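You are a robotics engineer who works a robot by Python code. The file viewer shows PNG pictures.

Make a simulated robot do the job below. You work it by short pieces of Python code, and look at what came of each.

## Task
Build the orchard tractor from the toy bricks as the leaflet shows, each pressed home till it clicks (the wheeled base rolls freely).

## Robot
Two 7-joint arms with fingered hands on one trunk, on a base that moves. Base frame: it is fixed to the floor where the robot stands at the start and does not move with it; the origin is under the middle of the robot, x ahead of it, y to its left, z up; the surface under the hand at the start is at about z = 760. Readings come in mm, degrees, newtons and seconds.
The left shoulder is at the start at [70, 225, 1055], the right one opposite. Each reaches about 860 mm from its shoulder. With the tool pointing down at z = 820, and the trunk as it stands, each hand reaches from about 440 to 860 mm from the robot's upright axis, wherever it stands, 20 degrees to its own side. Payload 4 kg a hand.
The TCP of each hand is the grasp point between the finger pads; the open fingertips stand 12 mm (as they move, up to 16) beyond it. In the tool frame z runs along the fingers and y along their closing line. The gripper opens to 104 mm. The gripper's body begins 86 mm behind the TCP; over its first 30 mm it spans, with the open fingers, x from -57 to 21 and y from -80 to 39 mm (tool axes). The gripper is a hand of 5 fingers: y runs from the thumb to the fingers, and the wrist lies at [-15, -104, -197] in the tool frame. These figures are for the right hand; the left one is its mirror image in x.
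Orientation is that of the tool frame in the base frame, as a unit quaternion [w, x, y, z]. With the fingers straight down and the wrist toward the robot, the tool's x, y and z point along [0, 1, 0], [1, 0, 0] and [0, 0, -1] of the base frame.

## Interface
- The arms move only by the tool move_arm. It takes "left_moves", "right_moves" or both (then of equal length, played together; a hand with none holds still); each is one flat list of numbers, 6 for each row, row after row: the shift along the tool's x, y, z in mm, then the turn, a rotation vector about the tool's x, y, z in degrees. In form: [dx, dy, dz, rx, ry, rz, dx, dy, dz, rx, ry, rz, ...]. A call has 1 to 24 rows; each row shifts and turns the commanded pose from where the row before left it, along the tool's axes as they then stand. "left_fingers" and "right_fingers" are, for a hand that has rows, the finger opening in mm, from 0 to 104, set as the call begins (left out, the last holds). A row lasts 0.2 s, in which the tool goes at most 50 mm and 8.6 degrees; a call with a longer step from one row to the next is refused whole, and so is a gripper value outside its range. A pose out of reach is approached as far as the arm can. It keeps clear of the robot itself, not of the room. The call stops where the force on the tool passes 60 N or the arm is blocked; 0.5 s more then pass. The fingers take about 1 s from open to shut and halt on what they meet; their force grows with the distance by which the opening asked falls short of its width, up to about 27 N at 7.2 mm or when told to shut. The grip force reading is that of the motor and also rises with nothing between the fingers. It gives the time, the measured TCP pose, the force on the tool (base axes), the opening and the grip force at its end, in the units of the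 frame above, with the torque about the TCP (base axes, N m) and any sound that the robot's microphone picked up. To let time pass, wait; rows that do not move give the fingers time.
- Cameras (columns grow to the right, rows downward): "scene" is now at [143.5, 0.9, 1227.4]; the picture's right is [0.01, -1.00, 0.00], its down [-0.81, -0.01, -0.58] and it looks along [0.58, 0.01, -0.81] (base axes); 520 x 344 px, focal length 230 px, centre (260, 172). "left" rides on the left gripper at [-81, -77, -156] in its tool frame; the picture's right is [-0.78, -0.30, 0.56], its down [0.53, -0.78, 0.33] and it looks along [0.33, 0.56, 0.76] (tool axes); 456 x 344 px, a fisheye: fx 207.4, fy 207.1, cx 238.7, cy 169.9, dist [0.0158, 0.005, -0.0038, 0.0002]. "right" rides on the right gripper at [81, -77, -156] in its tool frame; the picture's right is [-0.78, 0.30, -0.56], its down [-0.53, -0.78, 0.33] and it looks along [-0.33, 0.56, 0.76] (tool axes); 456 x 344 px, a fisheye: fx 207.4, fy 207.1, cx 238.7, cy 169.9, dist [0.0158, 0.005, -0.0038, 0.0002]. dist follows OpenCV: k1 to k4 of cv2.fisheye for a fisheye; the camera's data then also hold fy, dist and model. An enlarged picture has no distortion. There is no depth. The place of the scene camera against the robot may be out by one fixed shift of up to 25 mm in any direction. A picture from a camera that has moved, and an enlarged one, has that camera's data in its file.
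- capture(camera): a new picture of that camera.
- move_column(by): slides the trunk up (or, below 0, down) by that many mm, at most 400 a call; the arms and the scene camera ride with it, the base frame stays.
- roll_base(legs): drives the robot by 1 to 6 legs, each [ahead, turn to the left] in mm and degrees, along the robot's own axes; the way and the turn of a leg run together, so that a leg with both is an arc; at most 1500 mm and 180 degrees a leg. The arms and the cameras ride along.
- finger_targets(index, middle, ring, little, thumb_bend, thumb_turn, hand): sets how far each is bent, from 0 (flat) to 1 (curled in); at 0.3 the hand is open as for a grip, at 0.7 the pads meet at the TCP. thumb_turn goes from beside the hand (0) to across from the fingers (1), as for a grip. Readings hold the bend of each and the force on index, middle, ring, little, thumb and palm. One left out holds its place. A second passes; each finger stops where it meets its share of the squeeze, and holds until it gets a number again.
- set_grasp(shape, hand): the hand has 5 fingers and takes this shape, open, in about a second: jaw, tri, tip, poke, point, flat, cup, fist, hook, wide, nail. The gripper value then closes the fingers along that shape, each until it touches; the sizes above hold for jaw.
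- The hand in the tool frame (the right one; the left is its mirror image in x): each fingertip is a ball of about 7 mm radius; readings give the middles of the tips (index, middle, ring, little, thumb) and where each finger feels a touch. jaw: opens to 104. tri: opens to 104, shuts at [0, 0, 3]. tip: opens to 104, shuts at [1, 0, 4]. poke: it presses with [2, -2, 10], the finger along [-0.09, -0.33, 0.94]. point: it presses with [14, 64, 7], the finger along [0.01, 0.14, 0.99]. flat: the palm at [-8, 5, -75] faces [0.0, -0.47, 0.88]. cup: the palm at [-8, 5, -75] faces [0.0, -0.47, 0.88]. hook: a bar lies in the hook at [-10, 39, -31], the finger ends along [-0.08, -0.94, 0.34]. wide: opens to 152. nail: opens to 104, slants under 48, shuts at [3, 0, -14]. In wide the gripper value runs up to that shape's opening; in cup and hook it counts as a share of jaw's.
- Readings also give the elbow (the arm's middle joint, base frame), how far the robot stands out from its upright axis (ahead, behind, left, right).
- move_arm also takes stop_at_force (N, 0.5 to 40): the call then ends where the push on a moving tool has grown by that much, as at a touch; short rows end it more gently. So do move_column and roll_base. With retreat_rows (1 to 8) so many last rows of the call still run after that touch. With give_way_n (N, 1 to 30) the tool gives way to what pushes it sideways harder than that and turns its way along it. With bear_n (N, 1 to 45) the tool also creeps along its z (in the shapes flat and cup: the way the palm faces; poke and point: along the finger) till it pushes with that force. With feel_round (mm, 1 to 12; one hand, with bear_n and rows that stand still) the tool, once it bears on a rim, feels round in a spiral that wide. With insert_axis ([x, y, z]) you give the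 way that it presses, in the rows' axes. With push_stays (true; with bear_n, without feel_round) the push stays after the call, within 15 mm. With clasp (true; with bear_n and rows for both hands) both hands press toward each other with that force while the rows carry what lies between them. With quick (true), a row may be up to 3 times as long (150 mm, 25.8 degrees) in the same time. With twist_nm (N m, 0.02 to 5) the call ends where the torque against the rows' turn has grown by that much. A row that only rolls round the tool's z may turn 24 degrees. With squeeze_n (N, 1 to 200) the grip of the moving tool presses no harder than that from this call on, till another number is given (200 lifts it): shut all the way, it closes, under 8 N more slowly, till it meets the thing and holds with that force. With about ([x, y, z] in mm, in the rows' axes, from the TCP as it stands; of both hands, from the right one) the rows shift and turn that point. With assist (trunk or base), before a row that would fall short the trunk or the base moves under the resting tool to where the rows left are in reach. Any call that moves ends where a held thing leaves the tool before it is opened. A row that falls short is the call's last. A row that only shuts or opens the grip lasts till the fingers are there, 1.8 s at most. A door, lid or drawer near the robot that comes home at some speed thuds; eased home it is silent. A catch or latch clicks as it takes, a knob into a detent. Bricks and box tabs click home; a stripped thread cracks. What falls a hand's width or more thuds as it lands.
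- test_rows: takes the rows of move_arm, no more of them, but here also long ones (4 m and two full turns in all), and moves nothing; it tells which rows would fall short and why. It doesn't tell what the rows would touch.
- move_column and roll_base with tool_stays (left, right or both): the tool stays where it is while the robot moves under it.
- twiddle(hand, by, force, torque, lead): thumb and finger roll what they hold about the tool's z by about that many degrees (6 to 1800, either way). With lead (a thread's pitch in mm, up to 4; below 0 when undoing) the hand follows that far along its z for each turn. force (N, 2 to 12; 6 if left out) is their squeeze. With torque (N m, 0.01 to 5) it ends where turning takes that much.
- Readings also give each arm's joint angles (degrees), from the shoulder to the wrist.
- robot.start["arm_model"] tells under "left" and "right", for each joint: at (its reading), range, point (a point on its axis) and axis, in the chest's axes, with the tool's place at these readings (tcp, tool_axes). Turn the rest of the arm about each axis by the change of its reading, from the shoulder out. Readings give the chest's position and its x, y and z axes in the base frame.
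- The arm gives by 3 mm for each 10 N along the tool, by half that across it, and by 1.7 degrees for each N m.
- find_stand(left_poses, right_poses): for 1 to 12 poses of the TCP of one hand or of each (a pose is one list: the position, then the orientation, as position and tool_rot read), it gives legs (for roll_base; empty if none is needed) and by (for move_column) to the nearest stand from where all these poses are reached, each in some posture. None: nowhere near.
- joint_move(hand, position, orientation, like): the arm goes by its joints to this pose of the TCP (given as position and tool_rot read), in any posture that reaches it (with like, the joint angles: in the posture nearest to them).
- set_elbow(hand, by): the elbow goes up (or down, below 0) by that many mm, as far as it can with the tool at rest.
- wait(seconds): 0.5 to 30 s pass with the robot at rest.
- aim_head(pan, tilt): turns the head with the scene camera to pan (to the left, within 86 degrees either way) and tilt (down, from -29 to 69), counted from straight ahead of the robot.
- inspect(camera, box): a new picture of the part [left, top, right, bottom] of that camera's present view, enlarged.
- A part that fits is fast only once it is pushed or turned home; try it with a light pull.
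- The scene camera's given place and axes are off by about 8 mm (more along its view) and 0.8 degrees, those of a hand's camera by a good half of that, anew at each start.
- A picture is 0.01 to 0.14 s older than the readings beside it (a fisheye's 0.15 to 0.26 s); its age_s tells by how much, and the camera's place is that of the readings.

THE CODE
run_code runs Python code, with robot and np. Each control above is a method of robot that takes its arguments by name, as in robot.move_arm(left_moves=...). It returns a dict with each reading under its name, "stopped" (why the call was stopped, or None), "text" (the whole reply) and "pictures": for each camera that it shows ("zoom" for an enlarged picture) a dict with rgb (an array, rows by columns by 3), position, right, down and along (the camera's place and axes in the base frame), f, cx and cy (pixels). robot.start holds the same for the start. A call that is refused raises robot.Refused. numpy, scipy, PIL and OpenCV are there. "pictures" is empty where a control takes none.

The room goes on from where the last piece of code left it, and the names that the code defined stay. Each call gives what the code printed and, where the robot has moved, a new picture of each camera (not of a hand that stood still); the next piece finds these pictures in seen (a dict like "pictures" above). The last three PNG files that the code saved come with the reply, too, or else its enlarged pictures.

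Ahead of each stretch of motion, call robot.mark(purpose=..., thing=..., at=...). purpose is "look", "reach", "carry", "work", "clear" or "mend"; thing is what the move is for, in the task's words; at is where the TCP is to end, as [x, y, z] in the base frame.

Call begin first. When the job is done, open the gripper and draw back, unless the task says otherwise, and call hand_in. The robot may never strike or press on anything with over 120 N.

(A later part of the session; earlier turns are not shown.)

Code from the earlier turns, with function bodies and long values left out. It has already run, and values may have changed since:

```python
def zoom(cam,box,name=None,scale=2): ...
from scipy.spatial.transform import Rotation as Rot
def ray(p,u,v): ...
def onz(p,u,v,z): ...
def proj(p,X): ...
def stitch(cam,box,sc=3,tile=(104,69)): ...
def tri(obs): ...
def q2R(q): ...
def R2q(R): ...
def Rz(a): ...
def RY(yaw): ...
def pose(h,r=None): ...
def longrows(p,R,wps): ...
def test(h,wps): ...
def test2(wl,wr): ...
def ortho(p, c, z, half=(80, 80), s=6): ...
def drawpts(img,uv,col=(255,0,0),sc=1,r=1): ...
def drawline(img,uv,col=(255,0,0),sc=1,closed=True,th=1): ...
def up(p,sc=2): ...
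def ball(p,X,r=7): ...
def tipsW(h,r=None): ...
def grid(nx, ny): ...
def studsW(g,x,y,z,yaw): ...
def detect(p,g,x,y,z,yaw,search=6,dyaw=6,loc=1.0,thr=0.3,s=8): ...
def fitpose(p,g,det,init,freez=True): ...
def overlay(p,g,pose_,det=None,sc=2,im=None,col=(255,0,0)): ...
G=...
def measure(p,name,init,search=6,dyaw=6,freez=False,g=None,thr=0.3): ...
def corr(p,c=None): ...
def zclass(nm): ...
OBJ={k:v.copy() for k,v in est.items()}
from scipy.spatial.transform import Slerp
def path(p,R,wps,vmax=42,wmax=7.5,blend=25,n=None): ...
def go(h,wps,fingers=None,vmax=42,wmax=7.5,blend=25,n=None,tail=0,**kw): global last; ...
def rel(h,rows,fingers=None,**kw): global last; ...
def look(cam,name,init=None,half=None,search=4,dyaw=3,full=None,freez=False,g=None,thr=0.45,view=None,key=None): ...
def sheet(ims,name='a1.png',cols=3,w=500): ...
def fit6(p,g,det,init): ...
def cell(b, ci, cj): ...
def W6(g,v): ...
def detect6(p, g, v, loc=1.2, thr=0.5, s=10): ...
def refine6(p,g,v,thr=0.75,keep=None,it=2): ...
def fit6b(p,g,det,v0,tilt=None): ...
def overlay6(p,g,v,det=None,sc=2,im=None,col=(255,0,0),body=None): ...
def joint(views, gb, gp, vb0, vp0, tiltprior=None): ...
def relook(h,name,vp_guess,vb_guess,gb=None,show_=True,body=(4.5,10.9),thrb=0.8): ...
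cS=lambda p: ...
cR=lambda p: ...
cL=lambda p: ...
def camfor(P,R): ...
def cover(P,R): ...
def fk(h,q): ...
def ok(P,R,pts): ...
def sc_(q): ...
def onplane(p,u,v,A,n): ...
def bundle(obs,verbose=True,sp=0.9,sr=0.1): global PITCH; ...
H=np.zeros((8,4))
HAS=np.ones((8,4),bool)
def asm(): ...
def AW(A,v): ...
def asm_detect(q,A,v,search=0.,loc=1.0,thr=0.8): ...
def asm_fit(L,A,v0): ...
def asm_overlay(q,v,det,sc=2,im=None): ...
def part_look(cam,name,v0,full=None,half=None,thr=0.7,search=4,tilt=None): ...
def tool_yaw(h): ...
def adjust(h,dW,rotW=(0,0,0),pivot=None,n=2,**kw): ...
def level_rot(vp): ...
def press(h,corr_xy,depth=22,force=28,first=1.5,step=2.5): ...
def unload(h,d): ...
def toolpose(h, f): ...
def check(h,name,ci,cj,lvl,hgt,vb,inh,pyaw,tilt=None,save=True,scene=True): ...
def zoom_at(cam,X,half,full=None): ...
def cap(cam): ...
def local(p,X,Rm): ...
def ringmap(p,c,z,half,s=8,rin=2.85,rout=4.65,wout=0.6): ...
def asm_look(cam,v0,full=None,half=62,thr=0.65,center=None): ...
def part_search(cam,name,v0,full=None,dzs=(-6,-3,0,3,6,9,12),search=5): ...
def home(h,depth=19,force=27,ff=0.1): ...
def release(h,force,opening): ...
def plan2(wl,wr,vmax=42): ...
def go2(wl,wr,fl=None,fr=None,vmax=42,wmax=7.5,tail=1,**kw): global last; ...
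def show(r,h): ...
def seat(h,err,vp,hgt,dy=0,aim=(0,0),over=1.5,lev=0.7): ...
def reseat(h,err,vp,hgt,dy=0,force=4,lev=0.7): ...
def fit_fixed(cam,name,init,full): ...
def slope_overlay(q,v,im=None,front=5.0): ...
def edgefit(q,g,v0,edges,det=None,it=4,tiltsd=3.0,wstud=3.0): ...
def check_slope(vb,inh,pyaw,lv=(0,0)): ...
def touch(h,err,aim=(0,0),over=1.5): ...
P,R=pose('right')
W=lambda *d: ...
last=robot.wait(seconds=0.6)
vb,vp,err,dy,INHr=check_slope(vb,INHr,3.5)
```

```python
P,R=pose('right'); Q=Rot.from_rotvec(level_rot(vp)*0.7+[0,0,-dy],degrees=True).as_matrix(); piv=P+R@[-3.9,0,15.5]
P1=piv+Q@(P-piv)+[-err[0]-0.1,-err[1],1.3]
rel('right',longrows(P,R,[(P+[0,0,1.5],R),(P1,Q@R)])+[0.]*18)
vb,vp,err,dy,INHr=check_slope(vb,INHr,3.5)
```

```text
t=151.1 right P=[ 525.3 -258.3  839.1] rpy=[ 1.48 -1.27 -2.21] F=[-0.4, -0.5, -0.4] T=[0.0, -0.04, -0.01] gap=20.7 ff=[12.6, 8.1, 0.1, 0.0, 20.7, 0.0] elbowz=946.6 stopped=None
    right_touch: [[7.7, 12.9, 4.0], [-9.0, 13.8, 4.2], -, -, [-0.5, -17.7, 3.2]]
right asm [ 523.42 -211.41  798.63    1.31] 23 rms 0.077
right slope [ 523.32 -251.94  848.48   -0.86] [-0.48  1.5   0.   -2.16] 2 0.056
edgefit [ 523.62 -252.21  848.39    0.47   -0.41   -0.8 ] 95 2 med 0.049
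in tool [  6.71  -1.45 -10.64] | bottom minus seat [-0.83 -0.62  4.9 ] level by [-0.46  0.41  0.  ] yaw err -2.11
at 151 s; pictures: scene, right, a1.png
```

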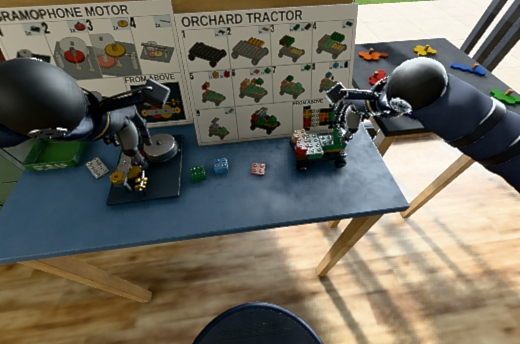

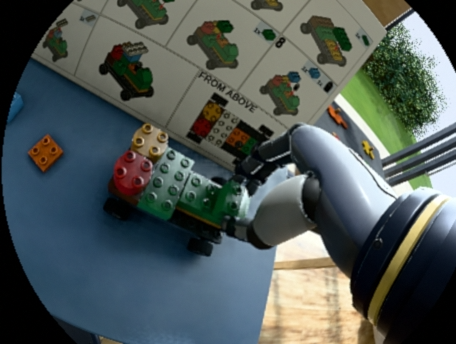

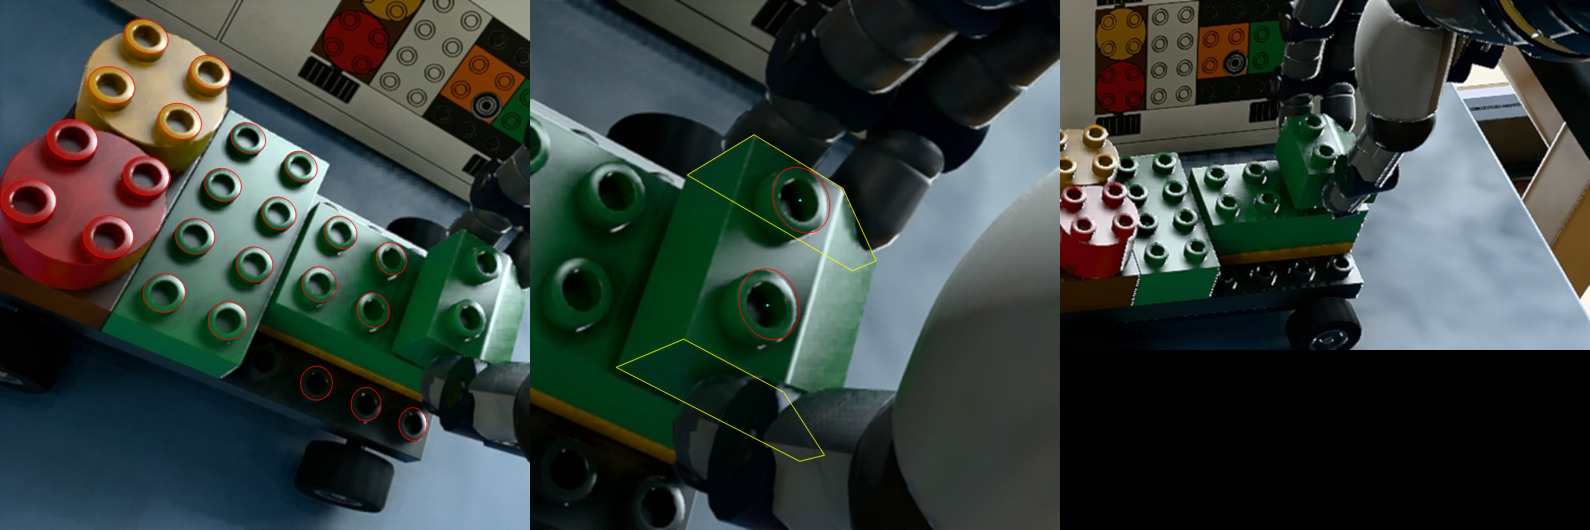

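```python
P,R=pose('right'); Q=Rot.from_rotvec([0,0,1.7],degrees=True).as_matrix(); piv=P+R@[-2.7,0,15.5]
P1=piv+Q@(P-piv)+[0.5,0.4,0]
rel('right',longrows(P,R,[(P1,Q@R),(P1-[0,0,2.0],Q@R)])+[0.]*12)
vb,vp,err,dy,INHr=check_slope(vb,INHr,1.5)
if np.hypot(err[0],err[1])<0.7 and abs(dy)<1.5:
    home('right',depth=12,force=18,ff=0.1)
    vb,vp,err,dy,INH2=check_slope(vb,INHr,1.5)
```

```text
t=152.0 right P=[ 524.8 -257.9  836.2] rpy=[ 1.55 -1.37 -0.67] F=[-0.4, -0.4, 1.0] T=[-0.01, -0.02, 0.03] gap=20.7 ff=[12.8, 8.3, 0.1, 0.0, 21.0, 0.1] elbowz=951.9 stopped=None
    right_touch: [[8.3, 12.5, 4.3], [-9.0, 14.4, 4.1], -, -, [0.0, -17.8, 3.4]]
right asm [ 522.67 -210.57  798.04    1.34] 23 rms 0.074
right slope [ 523.66 -251.2   845.85    0.63] [ 0.24  0.16  0.   -0.2 ] 2 0.091
edgefit [ 523.42 -251.04  846.81    0.5     0.01    0.68] 94 2 med 0.055
in tool [  7.06  -1.43 -11.59] | bottom minus seat [-0.28 -0.28  3.9 ] level by [-0.5  -0.01  0.  ] yaw err -0.66
t=153.4 right P=[ 525.9 -257.6  831.8] rpy=[ 1.71 -1.86 -0.51] F=[0.9, 0.5, 13.8] T=[0.02, 0.08, -0.05] gap=21.5 ff=[14.6, 10.2, 0.1, 0.0, 22.8, 0.0] elbowz=946.0 stopped=None
    right_touch: [[7.7, 13.9, 3.5], [-9.5, 13.4, 3.2], -, -, [0.2, -17.5, 3.4]]
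    heard: click
right asm [ 522.05 -209.96  798.24    1.29] 23 rms 0.074
right slope [ 523.03 -250.41  842.5     0.85] [ 0.18 -0.58  0.   -0.14] 2 0.08
edgefit [ 523.34 -250.65  842.47   -0.07   -0.99    0.81] 98 2 med 0.063
in tool [  6.24  -0.93 -11.57] | bottom minus seat [ 0.72 -0.73 -0.56] level by [ 0.06  0.99 -0.  ] yaw err -0.48
at 153 s; pictures: scene, right, a1.png
```

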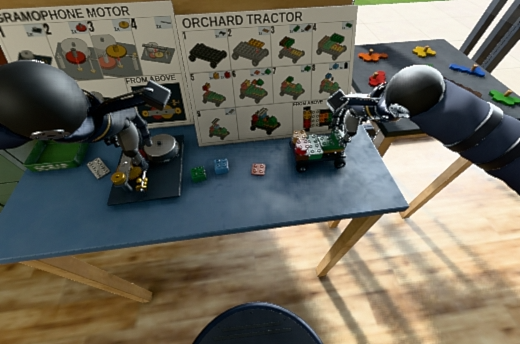

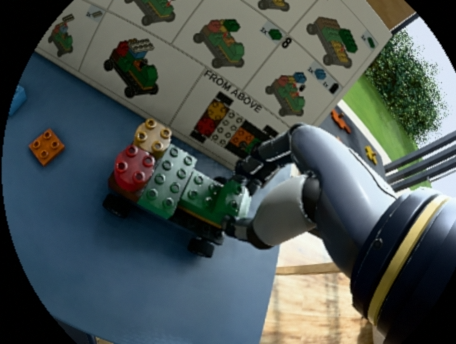

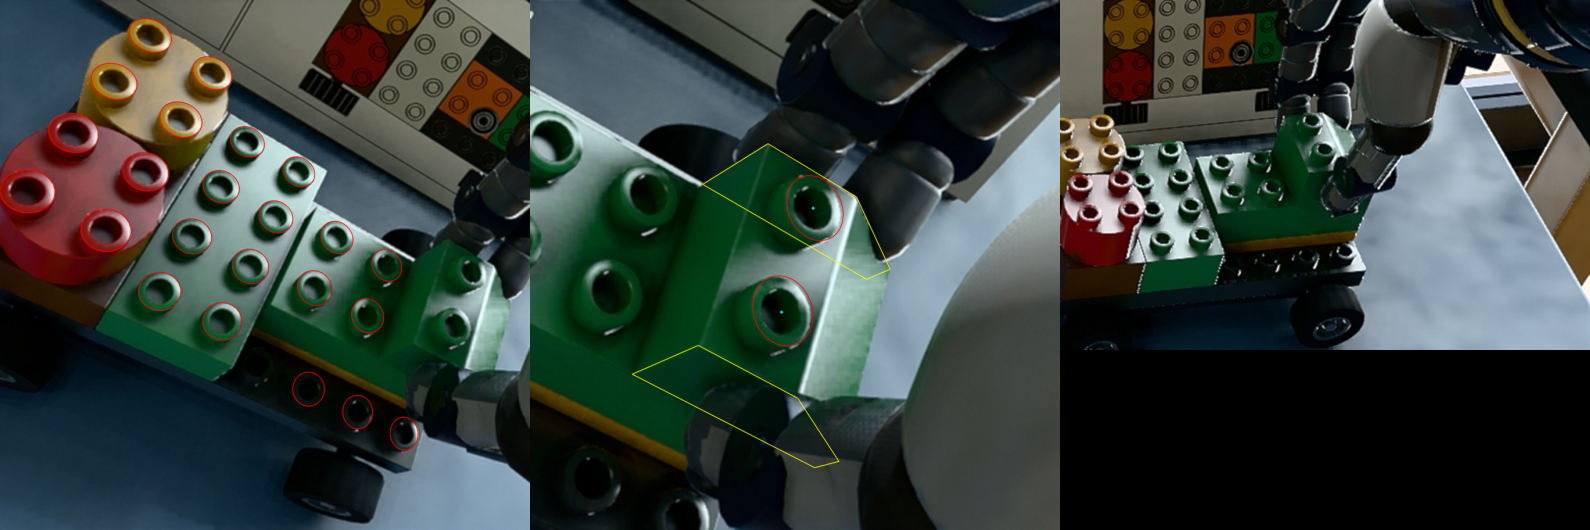

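```python
H[6,1:3]=7; HAS[7,1:3]=False
robot.mark(purpose='clear',thing='green slope brick',at=[526.,-255.,880.])
release('right',13.8,46)
o=OBJ['orange']; Rt=RY(o[3]); tg=np.array([o[0]+1,o[1]-2.5,805.])
Pr,Rr=pose('right')
wr=[(Pr+[0,0,45],Rr),(np.array([500,-110,872.]),RY(-9)),(tg,Rt)]
robot.mark(purpose='reach',thing='orange 2x2 plate',at=[float(tg[0]),float(tg[1]),753.])
go('right',wr,blend=18)
last=robot.set_grasp(shape='nail',hand='right')
fr=cap('right'); Pr,Rr=toolpose('right',fr)
v,det,q=part_look('right','orange',o,fr,tilt=np.array([0,0,0.2]),search=6); d=Rr.T@(v[:3]-Pr); print('in tool',d,v[5]-tool_yaw('right'))
m=d-[3.2,-2,-19]
rel('right',[[m[0]*.3,m[1]*.3,6,0,0,0],[m[0]*.4,m[1]*.4,10,0,0,0],[m[0]*.3,m[1]*.3,12,0,0,0],[0,0,10,0,0,0],[0,0,m[2]-38-6,0,0,0]],fingers=42)
rel('right',[[0,0,3,0,0,0]]*4,stop_at_force=3)
print(last['right_fingertips'])
fr=cap('right'); Pr,Rr=toolpose('right',fr)
v,det,q=part_look('right','orange',v,fr,tilt=np.array([0,0,0.2]),search=6); d=Rr.T@(v[:3]-Pr); print('in tool',d,v[5]-tool_yaw('right'))
sheet([overlay6(q,G['orange'],v,det,body=[4.5,10.9])],w=600)
```

```text
t=154.1 right P=[ 525.7 -257.9  831.7] rpy=[ 1.63 -1.29 -0.67] F=[1.4, -0.1, 1.2] T=[-0.01, 0.03, 0.02] gap=21.4 ff=[13.5, 8.8, 0.0, 0.0, 21.1, 0.1] elbowz=947.5 stopped=None
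    right_touch: [[9.0, 13.1, 4.2], [-9.8, 14.6, 3.8], -, -, [-0.1, -18.8, 3.2]]
t=155.5 right P=[ 525.6 -258.1  831.3] rpy=[ 1.63 -1.29 -0.67] F=[-0.2, -0.5, -1.0] T=[-0.02, 0.02, 0.03] gap=46.7 ff=[0.0, 0.1, 0.1, 0.0, 0.0, 0.0] elbowz=947.5 stopped=None
t=157.8 right P=[494.5 -59.1 806.8] rpy=[ -0.14  -0.18 -12.09] F=[0.5, 0.0, 0.7] T=[0.01, 0.0, 0.02] gap=46.7 ff=[0.1, 0.0, 0.0, 0.0, 0.0, 0.0] elbowz=918.3 stopped=None
   (pose reading changed by 0.1 mm between pictures)
right orange [494.42 -56.59 772.54  -0.01  -0.08 -11.87] 4 rms 0.014 [1.03 1.01 1.03 0.96]
in tool [ 3.44 -2.07 31.09] 0.15223745259549482
t=160.9 right P=[494.5 -58.6 759.2] rpy=[ -0.14  -0.18 -12.02] F=[-0.4, -0.8, 0.9] T=[0.03, 0.02, 0.02] gap=42.0 ff=[0.1, 0.0, 0.1, 0.0, 0.1, 0.1] elbowz=901.6 stopped=None
t=162.3 right P=[495.  -59.5 753.9] rpy=[ -0.14  -0.18 -12.02] F=[0.8, 0.9, 1.1] T=[-0.02, -0.03, 0.0] gap=42.6 ff=[1.3, 0.0, 0.0, 0.1, 0.1, 0.0] elbowz=898.1 stopped=stopped in row 4 (right hand): the force on the tool changed by as much as was asked; the commanded pose now lies on the row's line, as far along as the tool got
    right_touch: [[5.2, 24.8, -5.6], -, -, -, -]
[[1.2, 27.8, -14.3], [-8.3, -2.9, -46.4], [-24.6, -6.6, -55.3], [-36.3, -7.4, -61.6], [0.8, -28.5, -14.7]]
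right orange [493.01 -55.88 772.68   0.03   0.03 -12.09] 3 rms 0.008 [0.72 0.9  0.9 ]
in tool [  2.97  -1.64 -20.55] -0.07406623290169101
at 162 s; pictures: scene, right, a1.png
```

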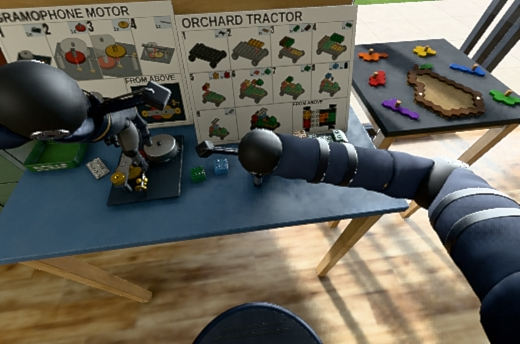

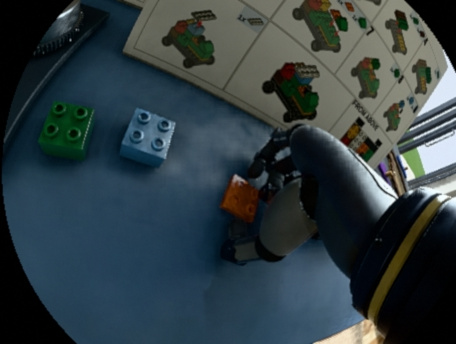

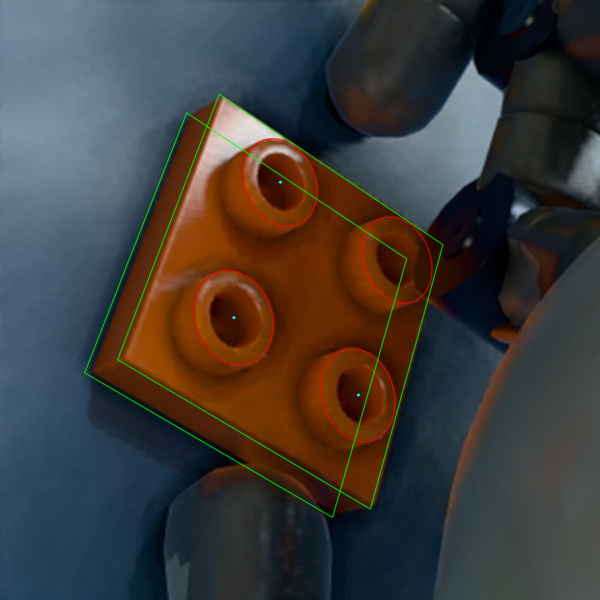

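```python
rel('right',[[0]*6]*2,fingers=0,squeeze_n=6,bear_n=3)
robot.mark(purpose='carry',thing='orange 2x2 plate',at=[524.,-224.,822.])
rel('right',[[0,0,-4,0,0,0],[0,0,-8,0,0,0],[0,0,-8,0,0,0],[0,0,-10,0,0,0]])
assert last['right_finger forces'][0]>2
INHr=np.array([3.2,-1.8,-19.5]); b=np.array([522.6,-210.5,798.3,1.3]); T=cell(b,4.5,1.5); Rt=RY(b[3])
tg=T+[0,5,25.6-4.5+13+10.9]-Rt@INHr; print(tg)
Pr,Rr=pose('right')
wr=[(Pr+[0,-5,70],Rr),(np.array([tg[0]-3,tg[1]+25,868.]),Rt),(tg+[0,2,18],Rt),(tg,Rt)]
go('right',wr,vmax=32,blend=12,tail=3)
vb,vp,err,dy,INHr=check('right','orange',4.5,1.5,4,6.4,b,INHr,0)
```

```text
t=164.4 right P=[494.6 -59.1 753.5] rpy=[ -0.06  -0.25 -12.02] F=[-1.6, -0.2, 3.2] T=[0.0, 0.0, 0.05] gap=26.6 ff=[7.9, 0.1, 0.1, 0.1, 7.5, 0.0] elbowz=898.1 stopped=None
    right_touch: [[1.4, 14.7, -10.1], -, -, -, [-0.1, -16.9, -9.8]]
t=165.7 right P=[493.6 -58.3 781.2] rpy=[ -0.14  -0.18 -12.02] F=[0.5, -0.3, 1.0] T=[0.04, -0.01, 0.02] gap=26.1 ff=[5.5, 0.0, 0.0, 0.0, 5.5, 0.1] elbowz=906.5 stopped=None
    right_touch: [[0.0, 15.5, -9.6], -, -, -, [-0.3, -16.6, -9.2]]
[ 524.84 -224.65  823.8 ]
t=168.6 right P=[ 524.  -225.3  823. ] rpy=[-0.08 -0.08  0.97] F=[-1.1, 0.0, 0.3] T=[0.05, -0.02, 0.02] gap=25.2 ff=[5.5, 0.0, 0.1, 0.0, 5.7, 0.0] elbowz=980.3 stopped=None
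    right_touch: [[-1.5, 15.4, -9.6], -, -, -, [-1.3, -17.5, -7.2]]
right asm [ 523.79 -209.95  799.02    1.32] 16 rms 0.046
right orange [ 522.93 -221.    841.47   -9.46   -2.42    2.69] 3 rms 0.0 [0.77 0.88 0.9 ]
in tool [  5.19  -1.14 -17.75] | bottom minus seat [-0.69  3.18 10.61] level by [ 9.29  2.83 -0.  ] yaw err 1.37
at 169 s; pictures: scene, right, a1.png
```

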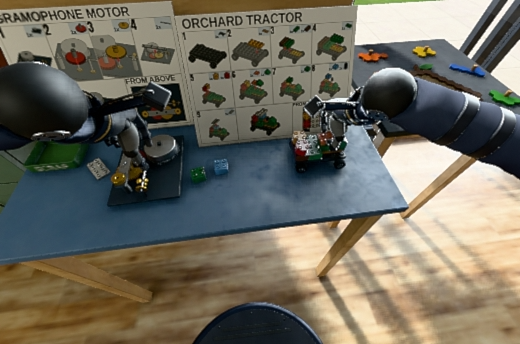

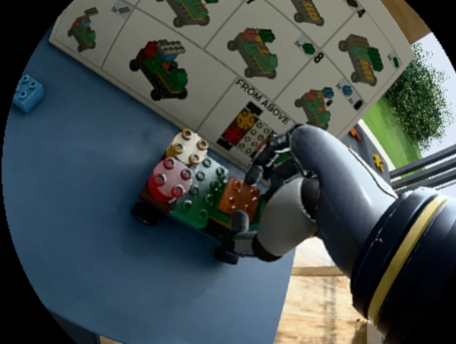

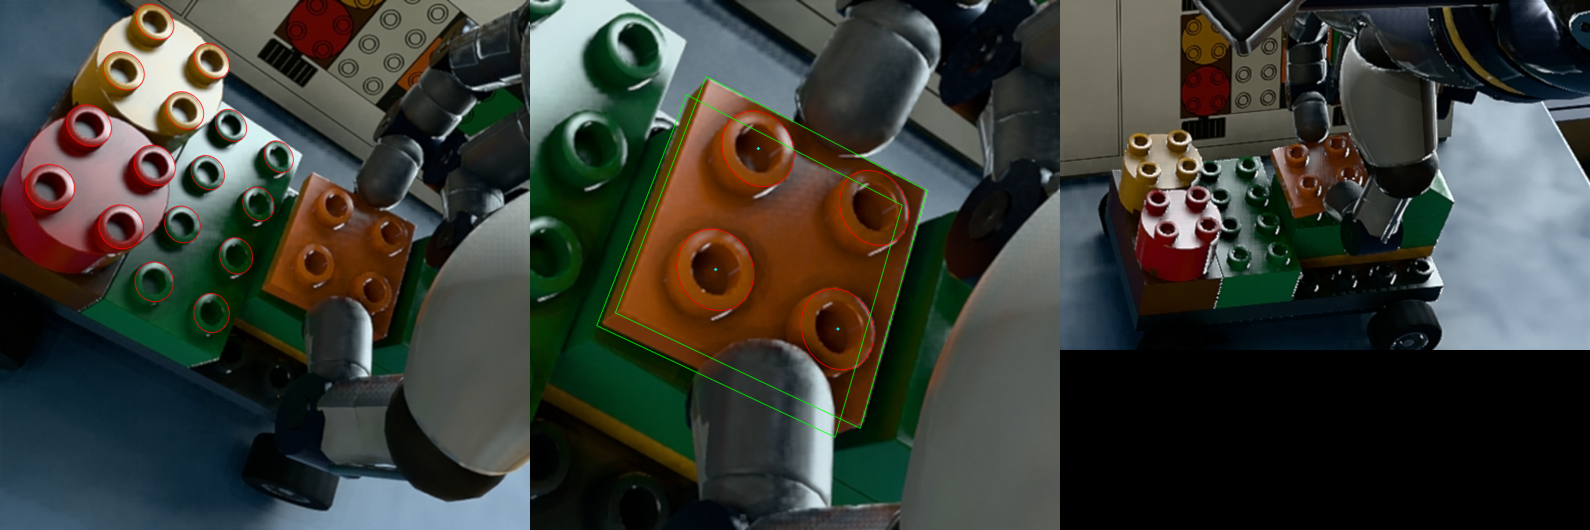

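```python
def box_edges(hx,hy,hgt,side=+1):
    a,b_=-4.5,-4.5-hgt; s=side
    return [([-hx,s*hy,a],[hx,s*hy,a]),([-hx,s*hy,b_],[hx,s*hy,b_]),([hx,s*hy,a],[hx,-s*hy,a]),([-hx,-s*hy,a],[hx,-s*hy,a]),([-hx,s*hy,b_],[-hx,s*hy*0.35,b_]),([-hx,s*hy,a],[-hx,s*hy*0.35,a])]
def check2(h,name,ci,cj,lvl,hgt,vb,vp0,edges,thr=0.55,pivz=None):
    f=cap(h); P,R=toolpose(h,f); vb,db,qb=asm_look(h,vb,f)
    vp,dp,qp=part_look(h,name,vp0,f,thr=thr,search=3)
    vp,dp,Us=edgefit(qp,G[name],vp,edges,tiltsd=10,wstud=2)
    Rm=Rot.from_euler('xyz',vp[3:],degrees=True).as_matrix()
    bot=vp[:3]-Rm[:,2]*(hgt+4.5); T=cell(vb,ci,cj)+[0,0,lvl*6.4-4.5]; dy=(vp[5]-vb[3]+45)%90-45
    print('in tool',R.T@(vp[:3]-P),'| bottom minus seat',bot-T,'level by',level_rot(vp),'yaw err',round(dy,2))
    if pivz: 
        bot=vp[:3]-Rm[:,2]*pivz-[0,0,hgt+4.5-pivz]; print('  once level:',bot-T)
    im=overlay6(qp,G[name],vp,dp,body=[4.5,4.5+hgt]); drawpts(im,Us,(255,0,255),2,2)
    sheet([asm_overlay(qb,vb,db),im,up(zoom_at('scene',bot+[0,20,0],40))],cols=3,w=530)
    return vb,vp,bot-T,dy,R.T@(vp[:3]-P)
OE=box_edges(15.9,15.9,6.4)
vb,vp,err,dy,INHr=check2('right','orange',4.5,1.5,4,6.4,vb,vp,OE,pivz=5.5)
print(last['right_fingertips'])
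```

```text
right asm [ 523.77 -209.96  799.      1.29] 17 rms 0.071
right orange [ 522.75 -220.95  841.73   -9.46   -1.9     2.37] 4 rms 0.024 [0.76 0.91 0.67 0.87]
edgefit [ 523.16 -221.47  841.52   -8.64   -1.64    2.36] 90 4 med 0.038
in tool [  4.71  -0.92 -17.8 ] | bottom minus seat [-0.59  2.86 10.65] level by [ 8.53  1.98 -0.  ] yaw err 1.07
  once level: [-0.78  3.66 10.58]
[[1.6, 20.2, -13.3], [-8.6, -2.2, -59.1], [-24.6, -5.4, -66.1], [-37.5, -6.3, -71.6], [2.2, -21.8, -14.1]]
at 169 s; pictures: a1.png
```

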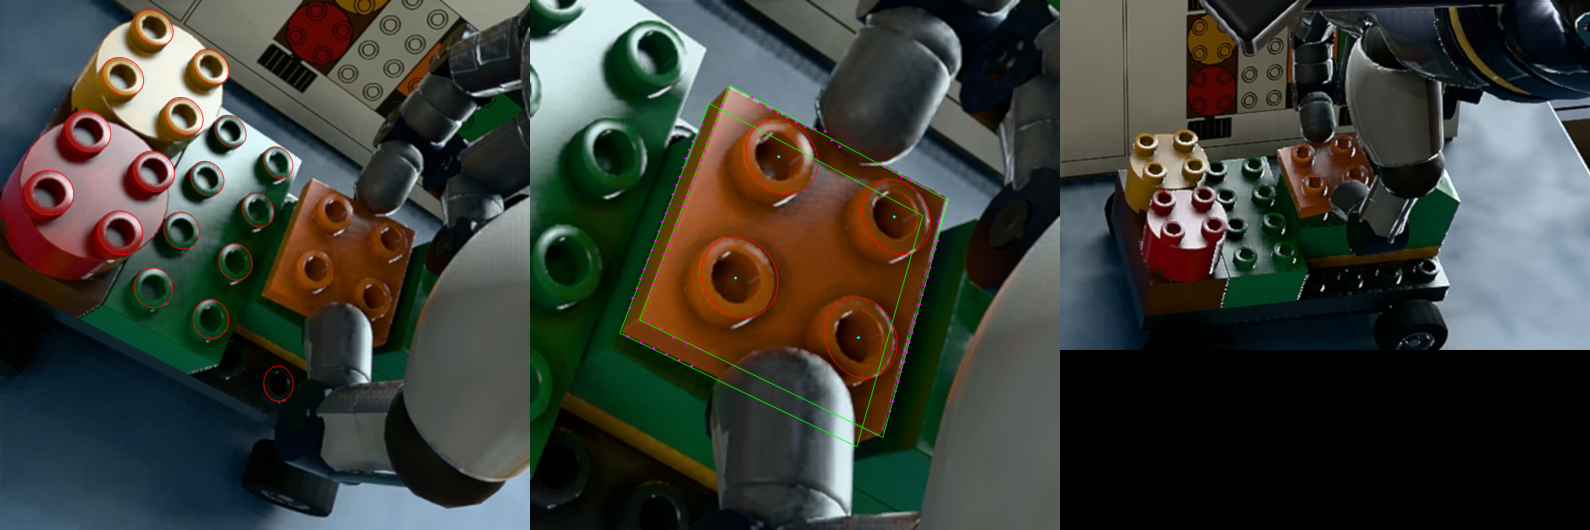

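```python
robot.mark(purpose='work',thing='orange 2x2 plate',at=[524.5,-228.,815.])
P,R=pose('right'); Q=Rot.from_rotvec([3.5,1.3,-dy],degrees=True).as_matrix(); piv=P+R@[2.5,0.3,-9.6]
P1=piv+Q@(P-piv)+[-err[0]-0.15,-err[1]+0.3,-2.5]
rel('right',longrows(P,R,[((P+P1)/2,Slerp([0,1],Rot.from_matrix([R,Q@R]))(0.5).as_matrix()),(P1,Q@R),(P1-[0,0,2.5],Q@R),(P1-[0,0,5.2],Q@R)])+[0.]*18)
v0=np.r_[cell(vb,4.5,1.5)+[0,0,25.6+10.3],-1,0,vb[3]]
vb,vp,err,dy,INHr=check2('right','orange',4.5,1.5,4,6.4,vb,v0,OE,pivz=5.5)
```

```text
t=170.1 right P=[ 524.7 -227.1  818.1] rpy=[3.49 1.04 0.36] F=[-0.2, -0.2, 2.5] T=[0.02, 0.02, 0.03] gap=25.7 ff=[6.5, 0.1, 0.0, 0.0, 7.2, 0.1] elbowz=978.0 stopped=None
    right_touch: [[-0.2, 14.4, -9.2], -, -, -, [-0.7, -16.9, -7.9]]
right asm [ 522.8  -208.71  797.98    1.21] 16 rms 0.038
right orange [ 523.91 -224.52  834.35    0.6    -0.14    1.3 ] 4 rms 0.035 [0.75 0.93 0.62 0.76]
edgefit [ 525.68 -226.22  830.68    1.27   -1.76    1.92] 83 3 med 0.029
in tool [  1.67   0.81 -14.55] | bottom minus seat [ 2.87 -1.26  0.71] level by [-1.33  1.71  0.  ] yaw err 0.72
  once level: [ 2.71 -1.38  0.7 ]
at 170 s; pictures: scene, right, a1.png
```

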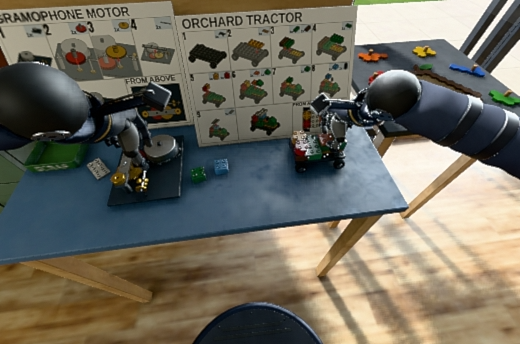

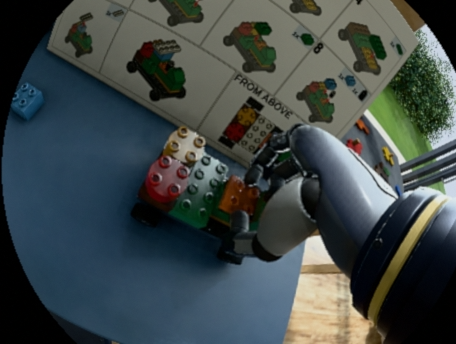

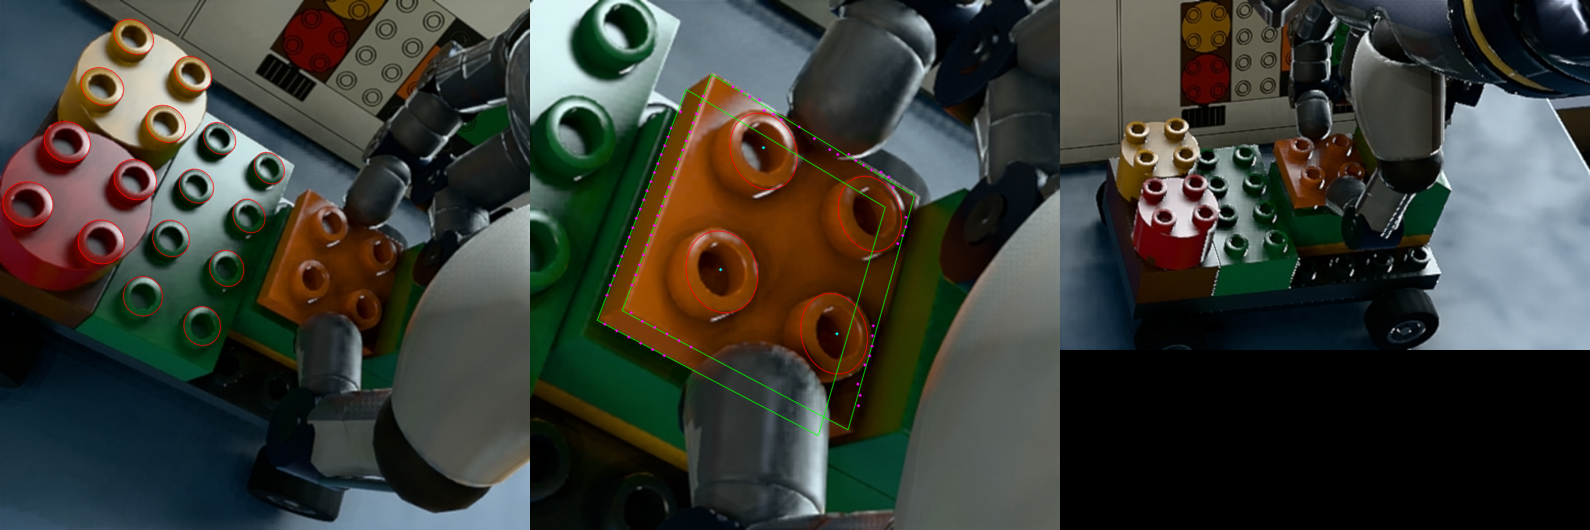

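```python
P,R=pose('right'); W=lambda *d: list(R.T@np.array(d,float))+[0,0,0]
rel('right',[W(-0.2,0,1.7),W(-0.7,-0.1,0),W(-0.1,0,-1.8),[0]*6,[0]*6,[0]*6])
def check3(h,name,ci,cj,lvl,hgt,vb,dz,thr=0.55,tsd=0.7,yaw0=0):
    f=cap(h); vb,db,qb=asm_look(h,vb,f)
    T=cell(vb,ci,cj)+[0,0,lvl*6.4+hgt]
    vp,dp,qp=part_look(h,name,np.r_[T+[0,0,dz],0,0,vb[3]+yaw0],f,thr=thr,search=2.5,tilt=np.array([0,0,tsd]))
    print('top minus seated',vp[:3]-T,'yaw',round((vp[5]-vb[3]+45)%90-45,2))
    sheet([overlay6(qp,G[name],vp,dp,body=[4.5,4.5+hgt]),up(zoom_at('scene',T+[0,20,-8],30))],w=700)
    return vb,vp,vp[:3]-T
vb,vp,err=check3('right','orange',4.5,1.5,4,6.4,vb,4)
```

```text
t=171.4 right P=[ 523.6 -227.2  816. ] rpy=[3.49 1.04 0.36] F=[-1.9, -0.4, 1.3] T=[0.03, 0.01, -0.02] gap=25.6 ff=[5.5, 0.0, 0.0, 0.1, 7.3, 0.0] elbowz=976.1 stopped=None
    right_touch: [[0.2, 15.6, -9.3], -, -, -, [-0.9, -17.0, -8.3]]
right asm [ 523.73 -208.97  798.15    1.24] 16 rms 0.035
right orange [ 523.96 -224.83  833.39   -0.26   -0.67    1.13] 4 rms 0.027 [0.74 0.93 0.65 0.73]
top minus seated [-0.11  0.14  3.24] yaw -0.12
at 171 s; pictures: scene, a1.png
```

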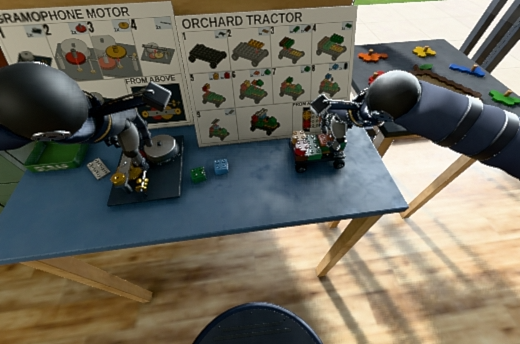

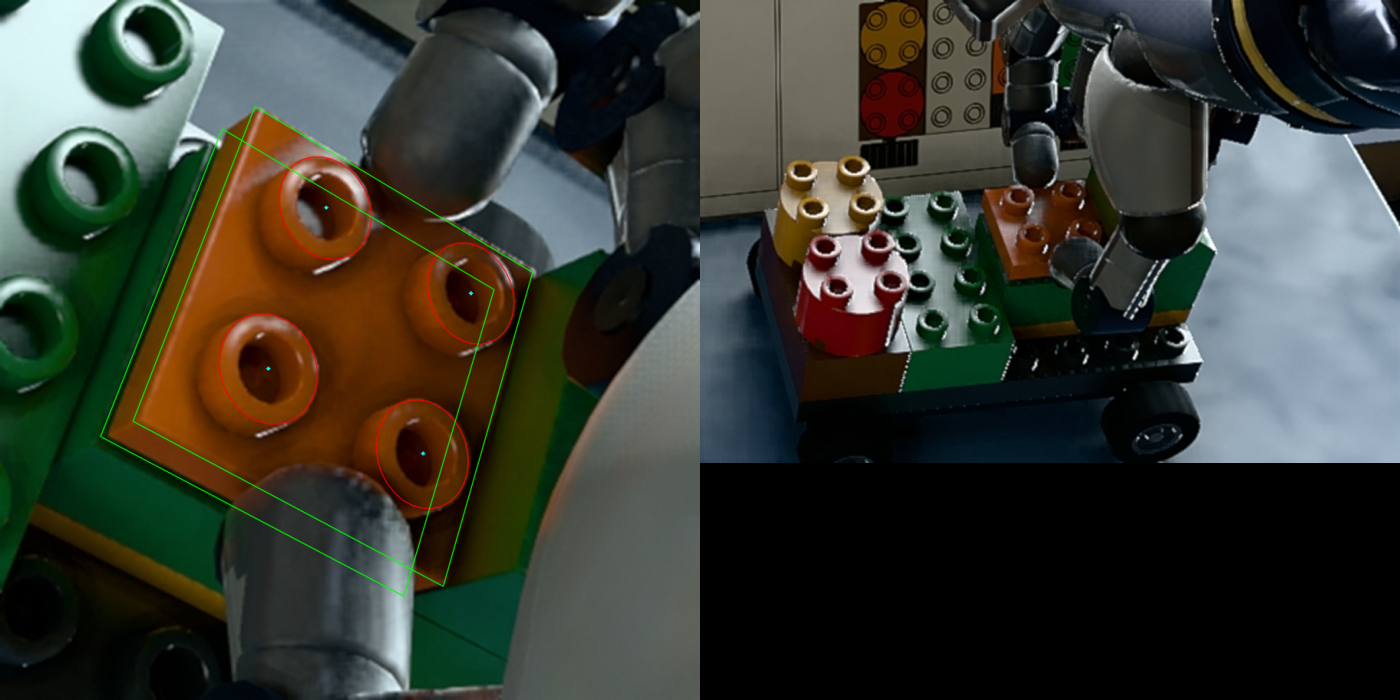

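```python
P,R=pose('right'); W=lambda *d: list(R.T@np.array(d,float))+[0,0,0]
rel('right',[W(-0.12,0,-2.3)]*6+[[0]*6],stop_at_force=16,squeeze_n=10)
vb,vp,err=check3('right','orange',4.5,1.5,4,6.4,vb,0.5)
```

```text
t=173.0 right P=[ 524.2 -225.6  811.5] rpy=[3.49 0.72 0.35] F=[-3.1, 0.1, 16.9] T=[-0.09, 0.01, 0.05] gap=26.6 ff=[10.5, 6.5, 0.0, 0.0, 17.8, 0.1] elbowz=975.7 stopped=None
    right_touch: [[-0.3, 15.8, -8.8], [-13.3, 13.7, -27.3], -, -, [0.1, -16.4, -10.2]]
right asm [ 523.29 -209.47  798.22    1.42] 16 rms 0.034
right orange [ 523.36 -225.37  830.88    0.89   -1.47    1.36] 4 rms 0.03 [0.72 0.93 0.61 0.76]
top minus seated [-0.33  0.1   0.66] yaw -0.06
at 173 s; pictures: scene, right, a1.png
```

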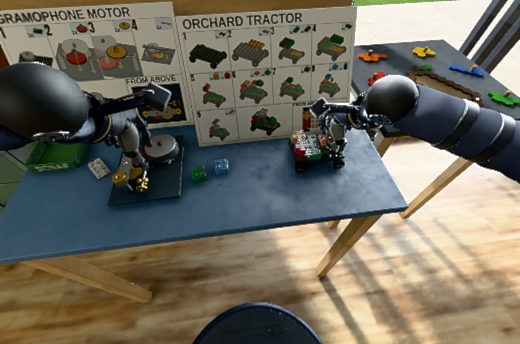

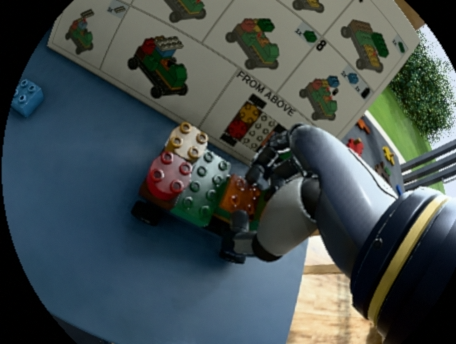

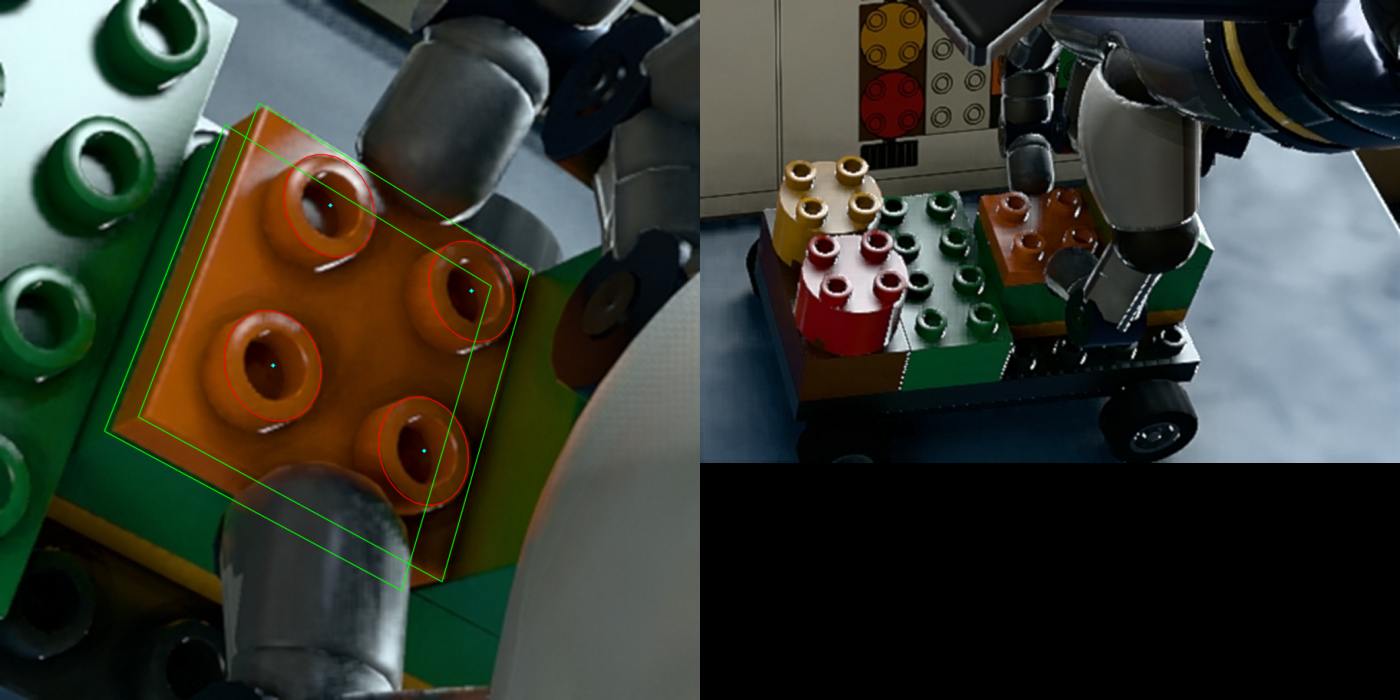

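```python
P,R=pose('right'); piv=P+R@[0,0,-9.5-10]   # commanded pose lies about 10 mm lower under load
wps=[]
for a,dz in[(-2.5,0),(-5,0.5),(-6.5,1.5),(-6.5,3.0)]:
    Q=Rot.from_rotvec([a,0,0],degrees=True).as_matrix(); wps.append((piv+Q@(P-piv)-[0,0,dz],Q@R))
rel('right',longrows(P,R,wps)+[0.]*12,stop_at_force=6)
vb,vp,err=check3('right','orange',4.5,1.5,4,6.4,vb,0.3)
```

```text
t=174.4 right P=[ 525.3 -229.   809.1] rpy=[-2.75  0.65  0.15] F=[-3.7, -0.4, 16.9] T=[-0.03, -0.05, -0.03] gap=27.4 ff=[16.4, 3.0, 0.0, 0.0, 17.4, 0.0] elbowz=974.7 stopped=None
    right_touch: [[1.4, 15.5, -9.6], [-13.7, 15.0, -27.4], -, -, [0.5, -16.1, -9.7]]
right asm [ 523.07 -208.8   798.25    1.37] 16 rms 0.032
right orange [ 523.11 -224.49  830.75    0.28   -1.45    1.43] 3 rms 0.008 [0.66 0.83 0.9 ]
top minus seated [-0.34  0.3   0.5 ] yaw 0.06
at 174 s; pictures: scene, right, a1.png
```

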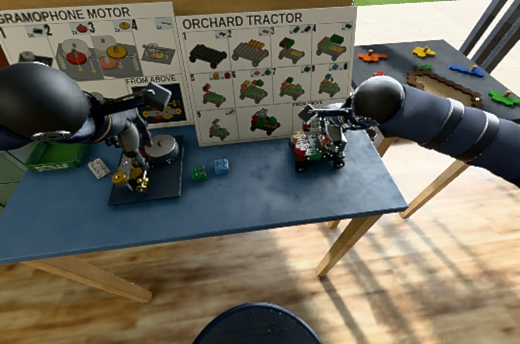

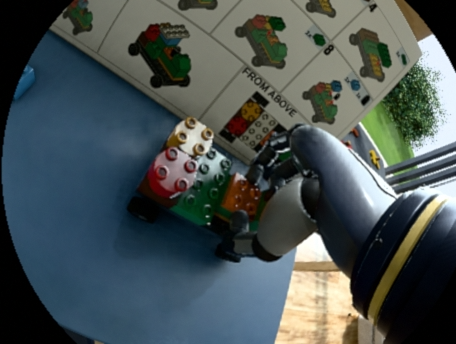

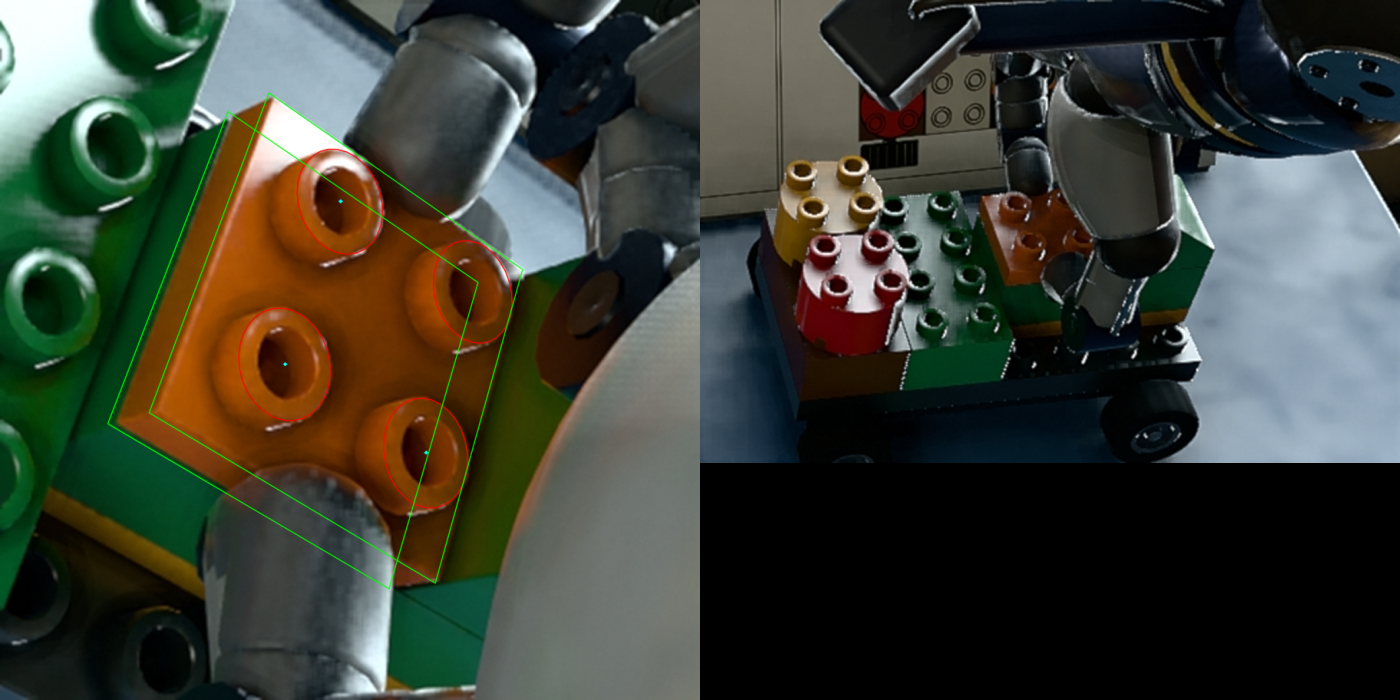

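```python
P,R=pose('right'); W=lambda *d: list(R.T@np.array(d,float))+[0,0,0]
rel('right',[W(0.3,0,5.5),W(0.3,0,5)])
rel('right',[W(0,0,0),W(0,0,0),W(0,0,0),W(0,0,1),W(0,0,7),W(0,0,7)],fingers=38)
f=cap('right'); Pc,R=toolpose('right',f); vb,db,qb=asm_look('right',vb,f); T=cell(vb,4.5,1.5)+[0,0,32]
print(R.T@(T-Pc))
Rt=RY(0.3); tg=T-Rt@[4.3,-2.3,-3.5]; P,R=pose('right')
rel('right',longrows(P,R,[(P+tg-Pc,Rt)])+[0.]*24,fingers=0,squeeze_n=20)
rel('right',[[0,-0.1,2.5,0,0,0]]*8+[[0]*6],stop_at_force=20)
vb,vp,err=check3('right','orange',4.5,1.5,4,6.4,vb,0.0)
```

```text
t=175.2 right P=[ 524.4 -229.9  810.6] rpy=[-2.92  1.46 -0.04] F=[-2.2, -0.4, 1.9] T=[0.06, -0.01, 0.0] gap=26.0 ff=[13.4, 0.1, 0.1, 0.0, 10.7, 0.0] elbowz=974.9 stopped=None
    right_touch: [[1.0, 15.4, -11.2], -, -, -, [0.6, -17.2, -10.2]]
t=177.5 right P=[ 525.  -229.4  825.9] rpy=[-2.92  1.46  0.12] F=[-0.4, 0.1, 0.7] T=[-0.01, 0.01, 0.0] gap=37.9 ff=[0.1, 0.0, 0.0, 0.0, 0.0, 0.0] elbowz=980.7 stopped=None
right asm [ 523.03 -212.98  802.82    2.36] 17 rms 0.064
[-0.11 -0.37 -9.84]
t=178.9 right P=[ 526.9 -233.8  830.6] rpy=[ 0.08 -0.24  0.16] F=[0.0, 1.1, 0.1] T=[0.03, 0.01, 0.01] gap=8.0 ff=[0.0, 0.0, 0.1, 0.1, 0.0, 0.0] elbowz=978.7 stopped=None
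t=181.1 right P=[ 526.7 -233.3  819.8] rpy=[-0.   -0.81  0.16] F=[-0.9, 0.1, 16.0] T=[-0.02, 0.04, -0.01] gap=0.0 ff=[0.1, 0.0, 0.0, 0.0, 0.0, 0.0] elbowz=977.6 stopped=None
    heard: click
right asm [ 524.16 -213.1   797.97    2.21] 18 rms 0.063
right orange [ 524.04 -228.06  831.26   -0.      0.      2.63] 2 rms 0.0 [0.82 0.66]
top minus seated [-0.74  1.03  1.29] yaw 0.42
at 181 s; pictures: scene, right, a1.png
```

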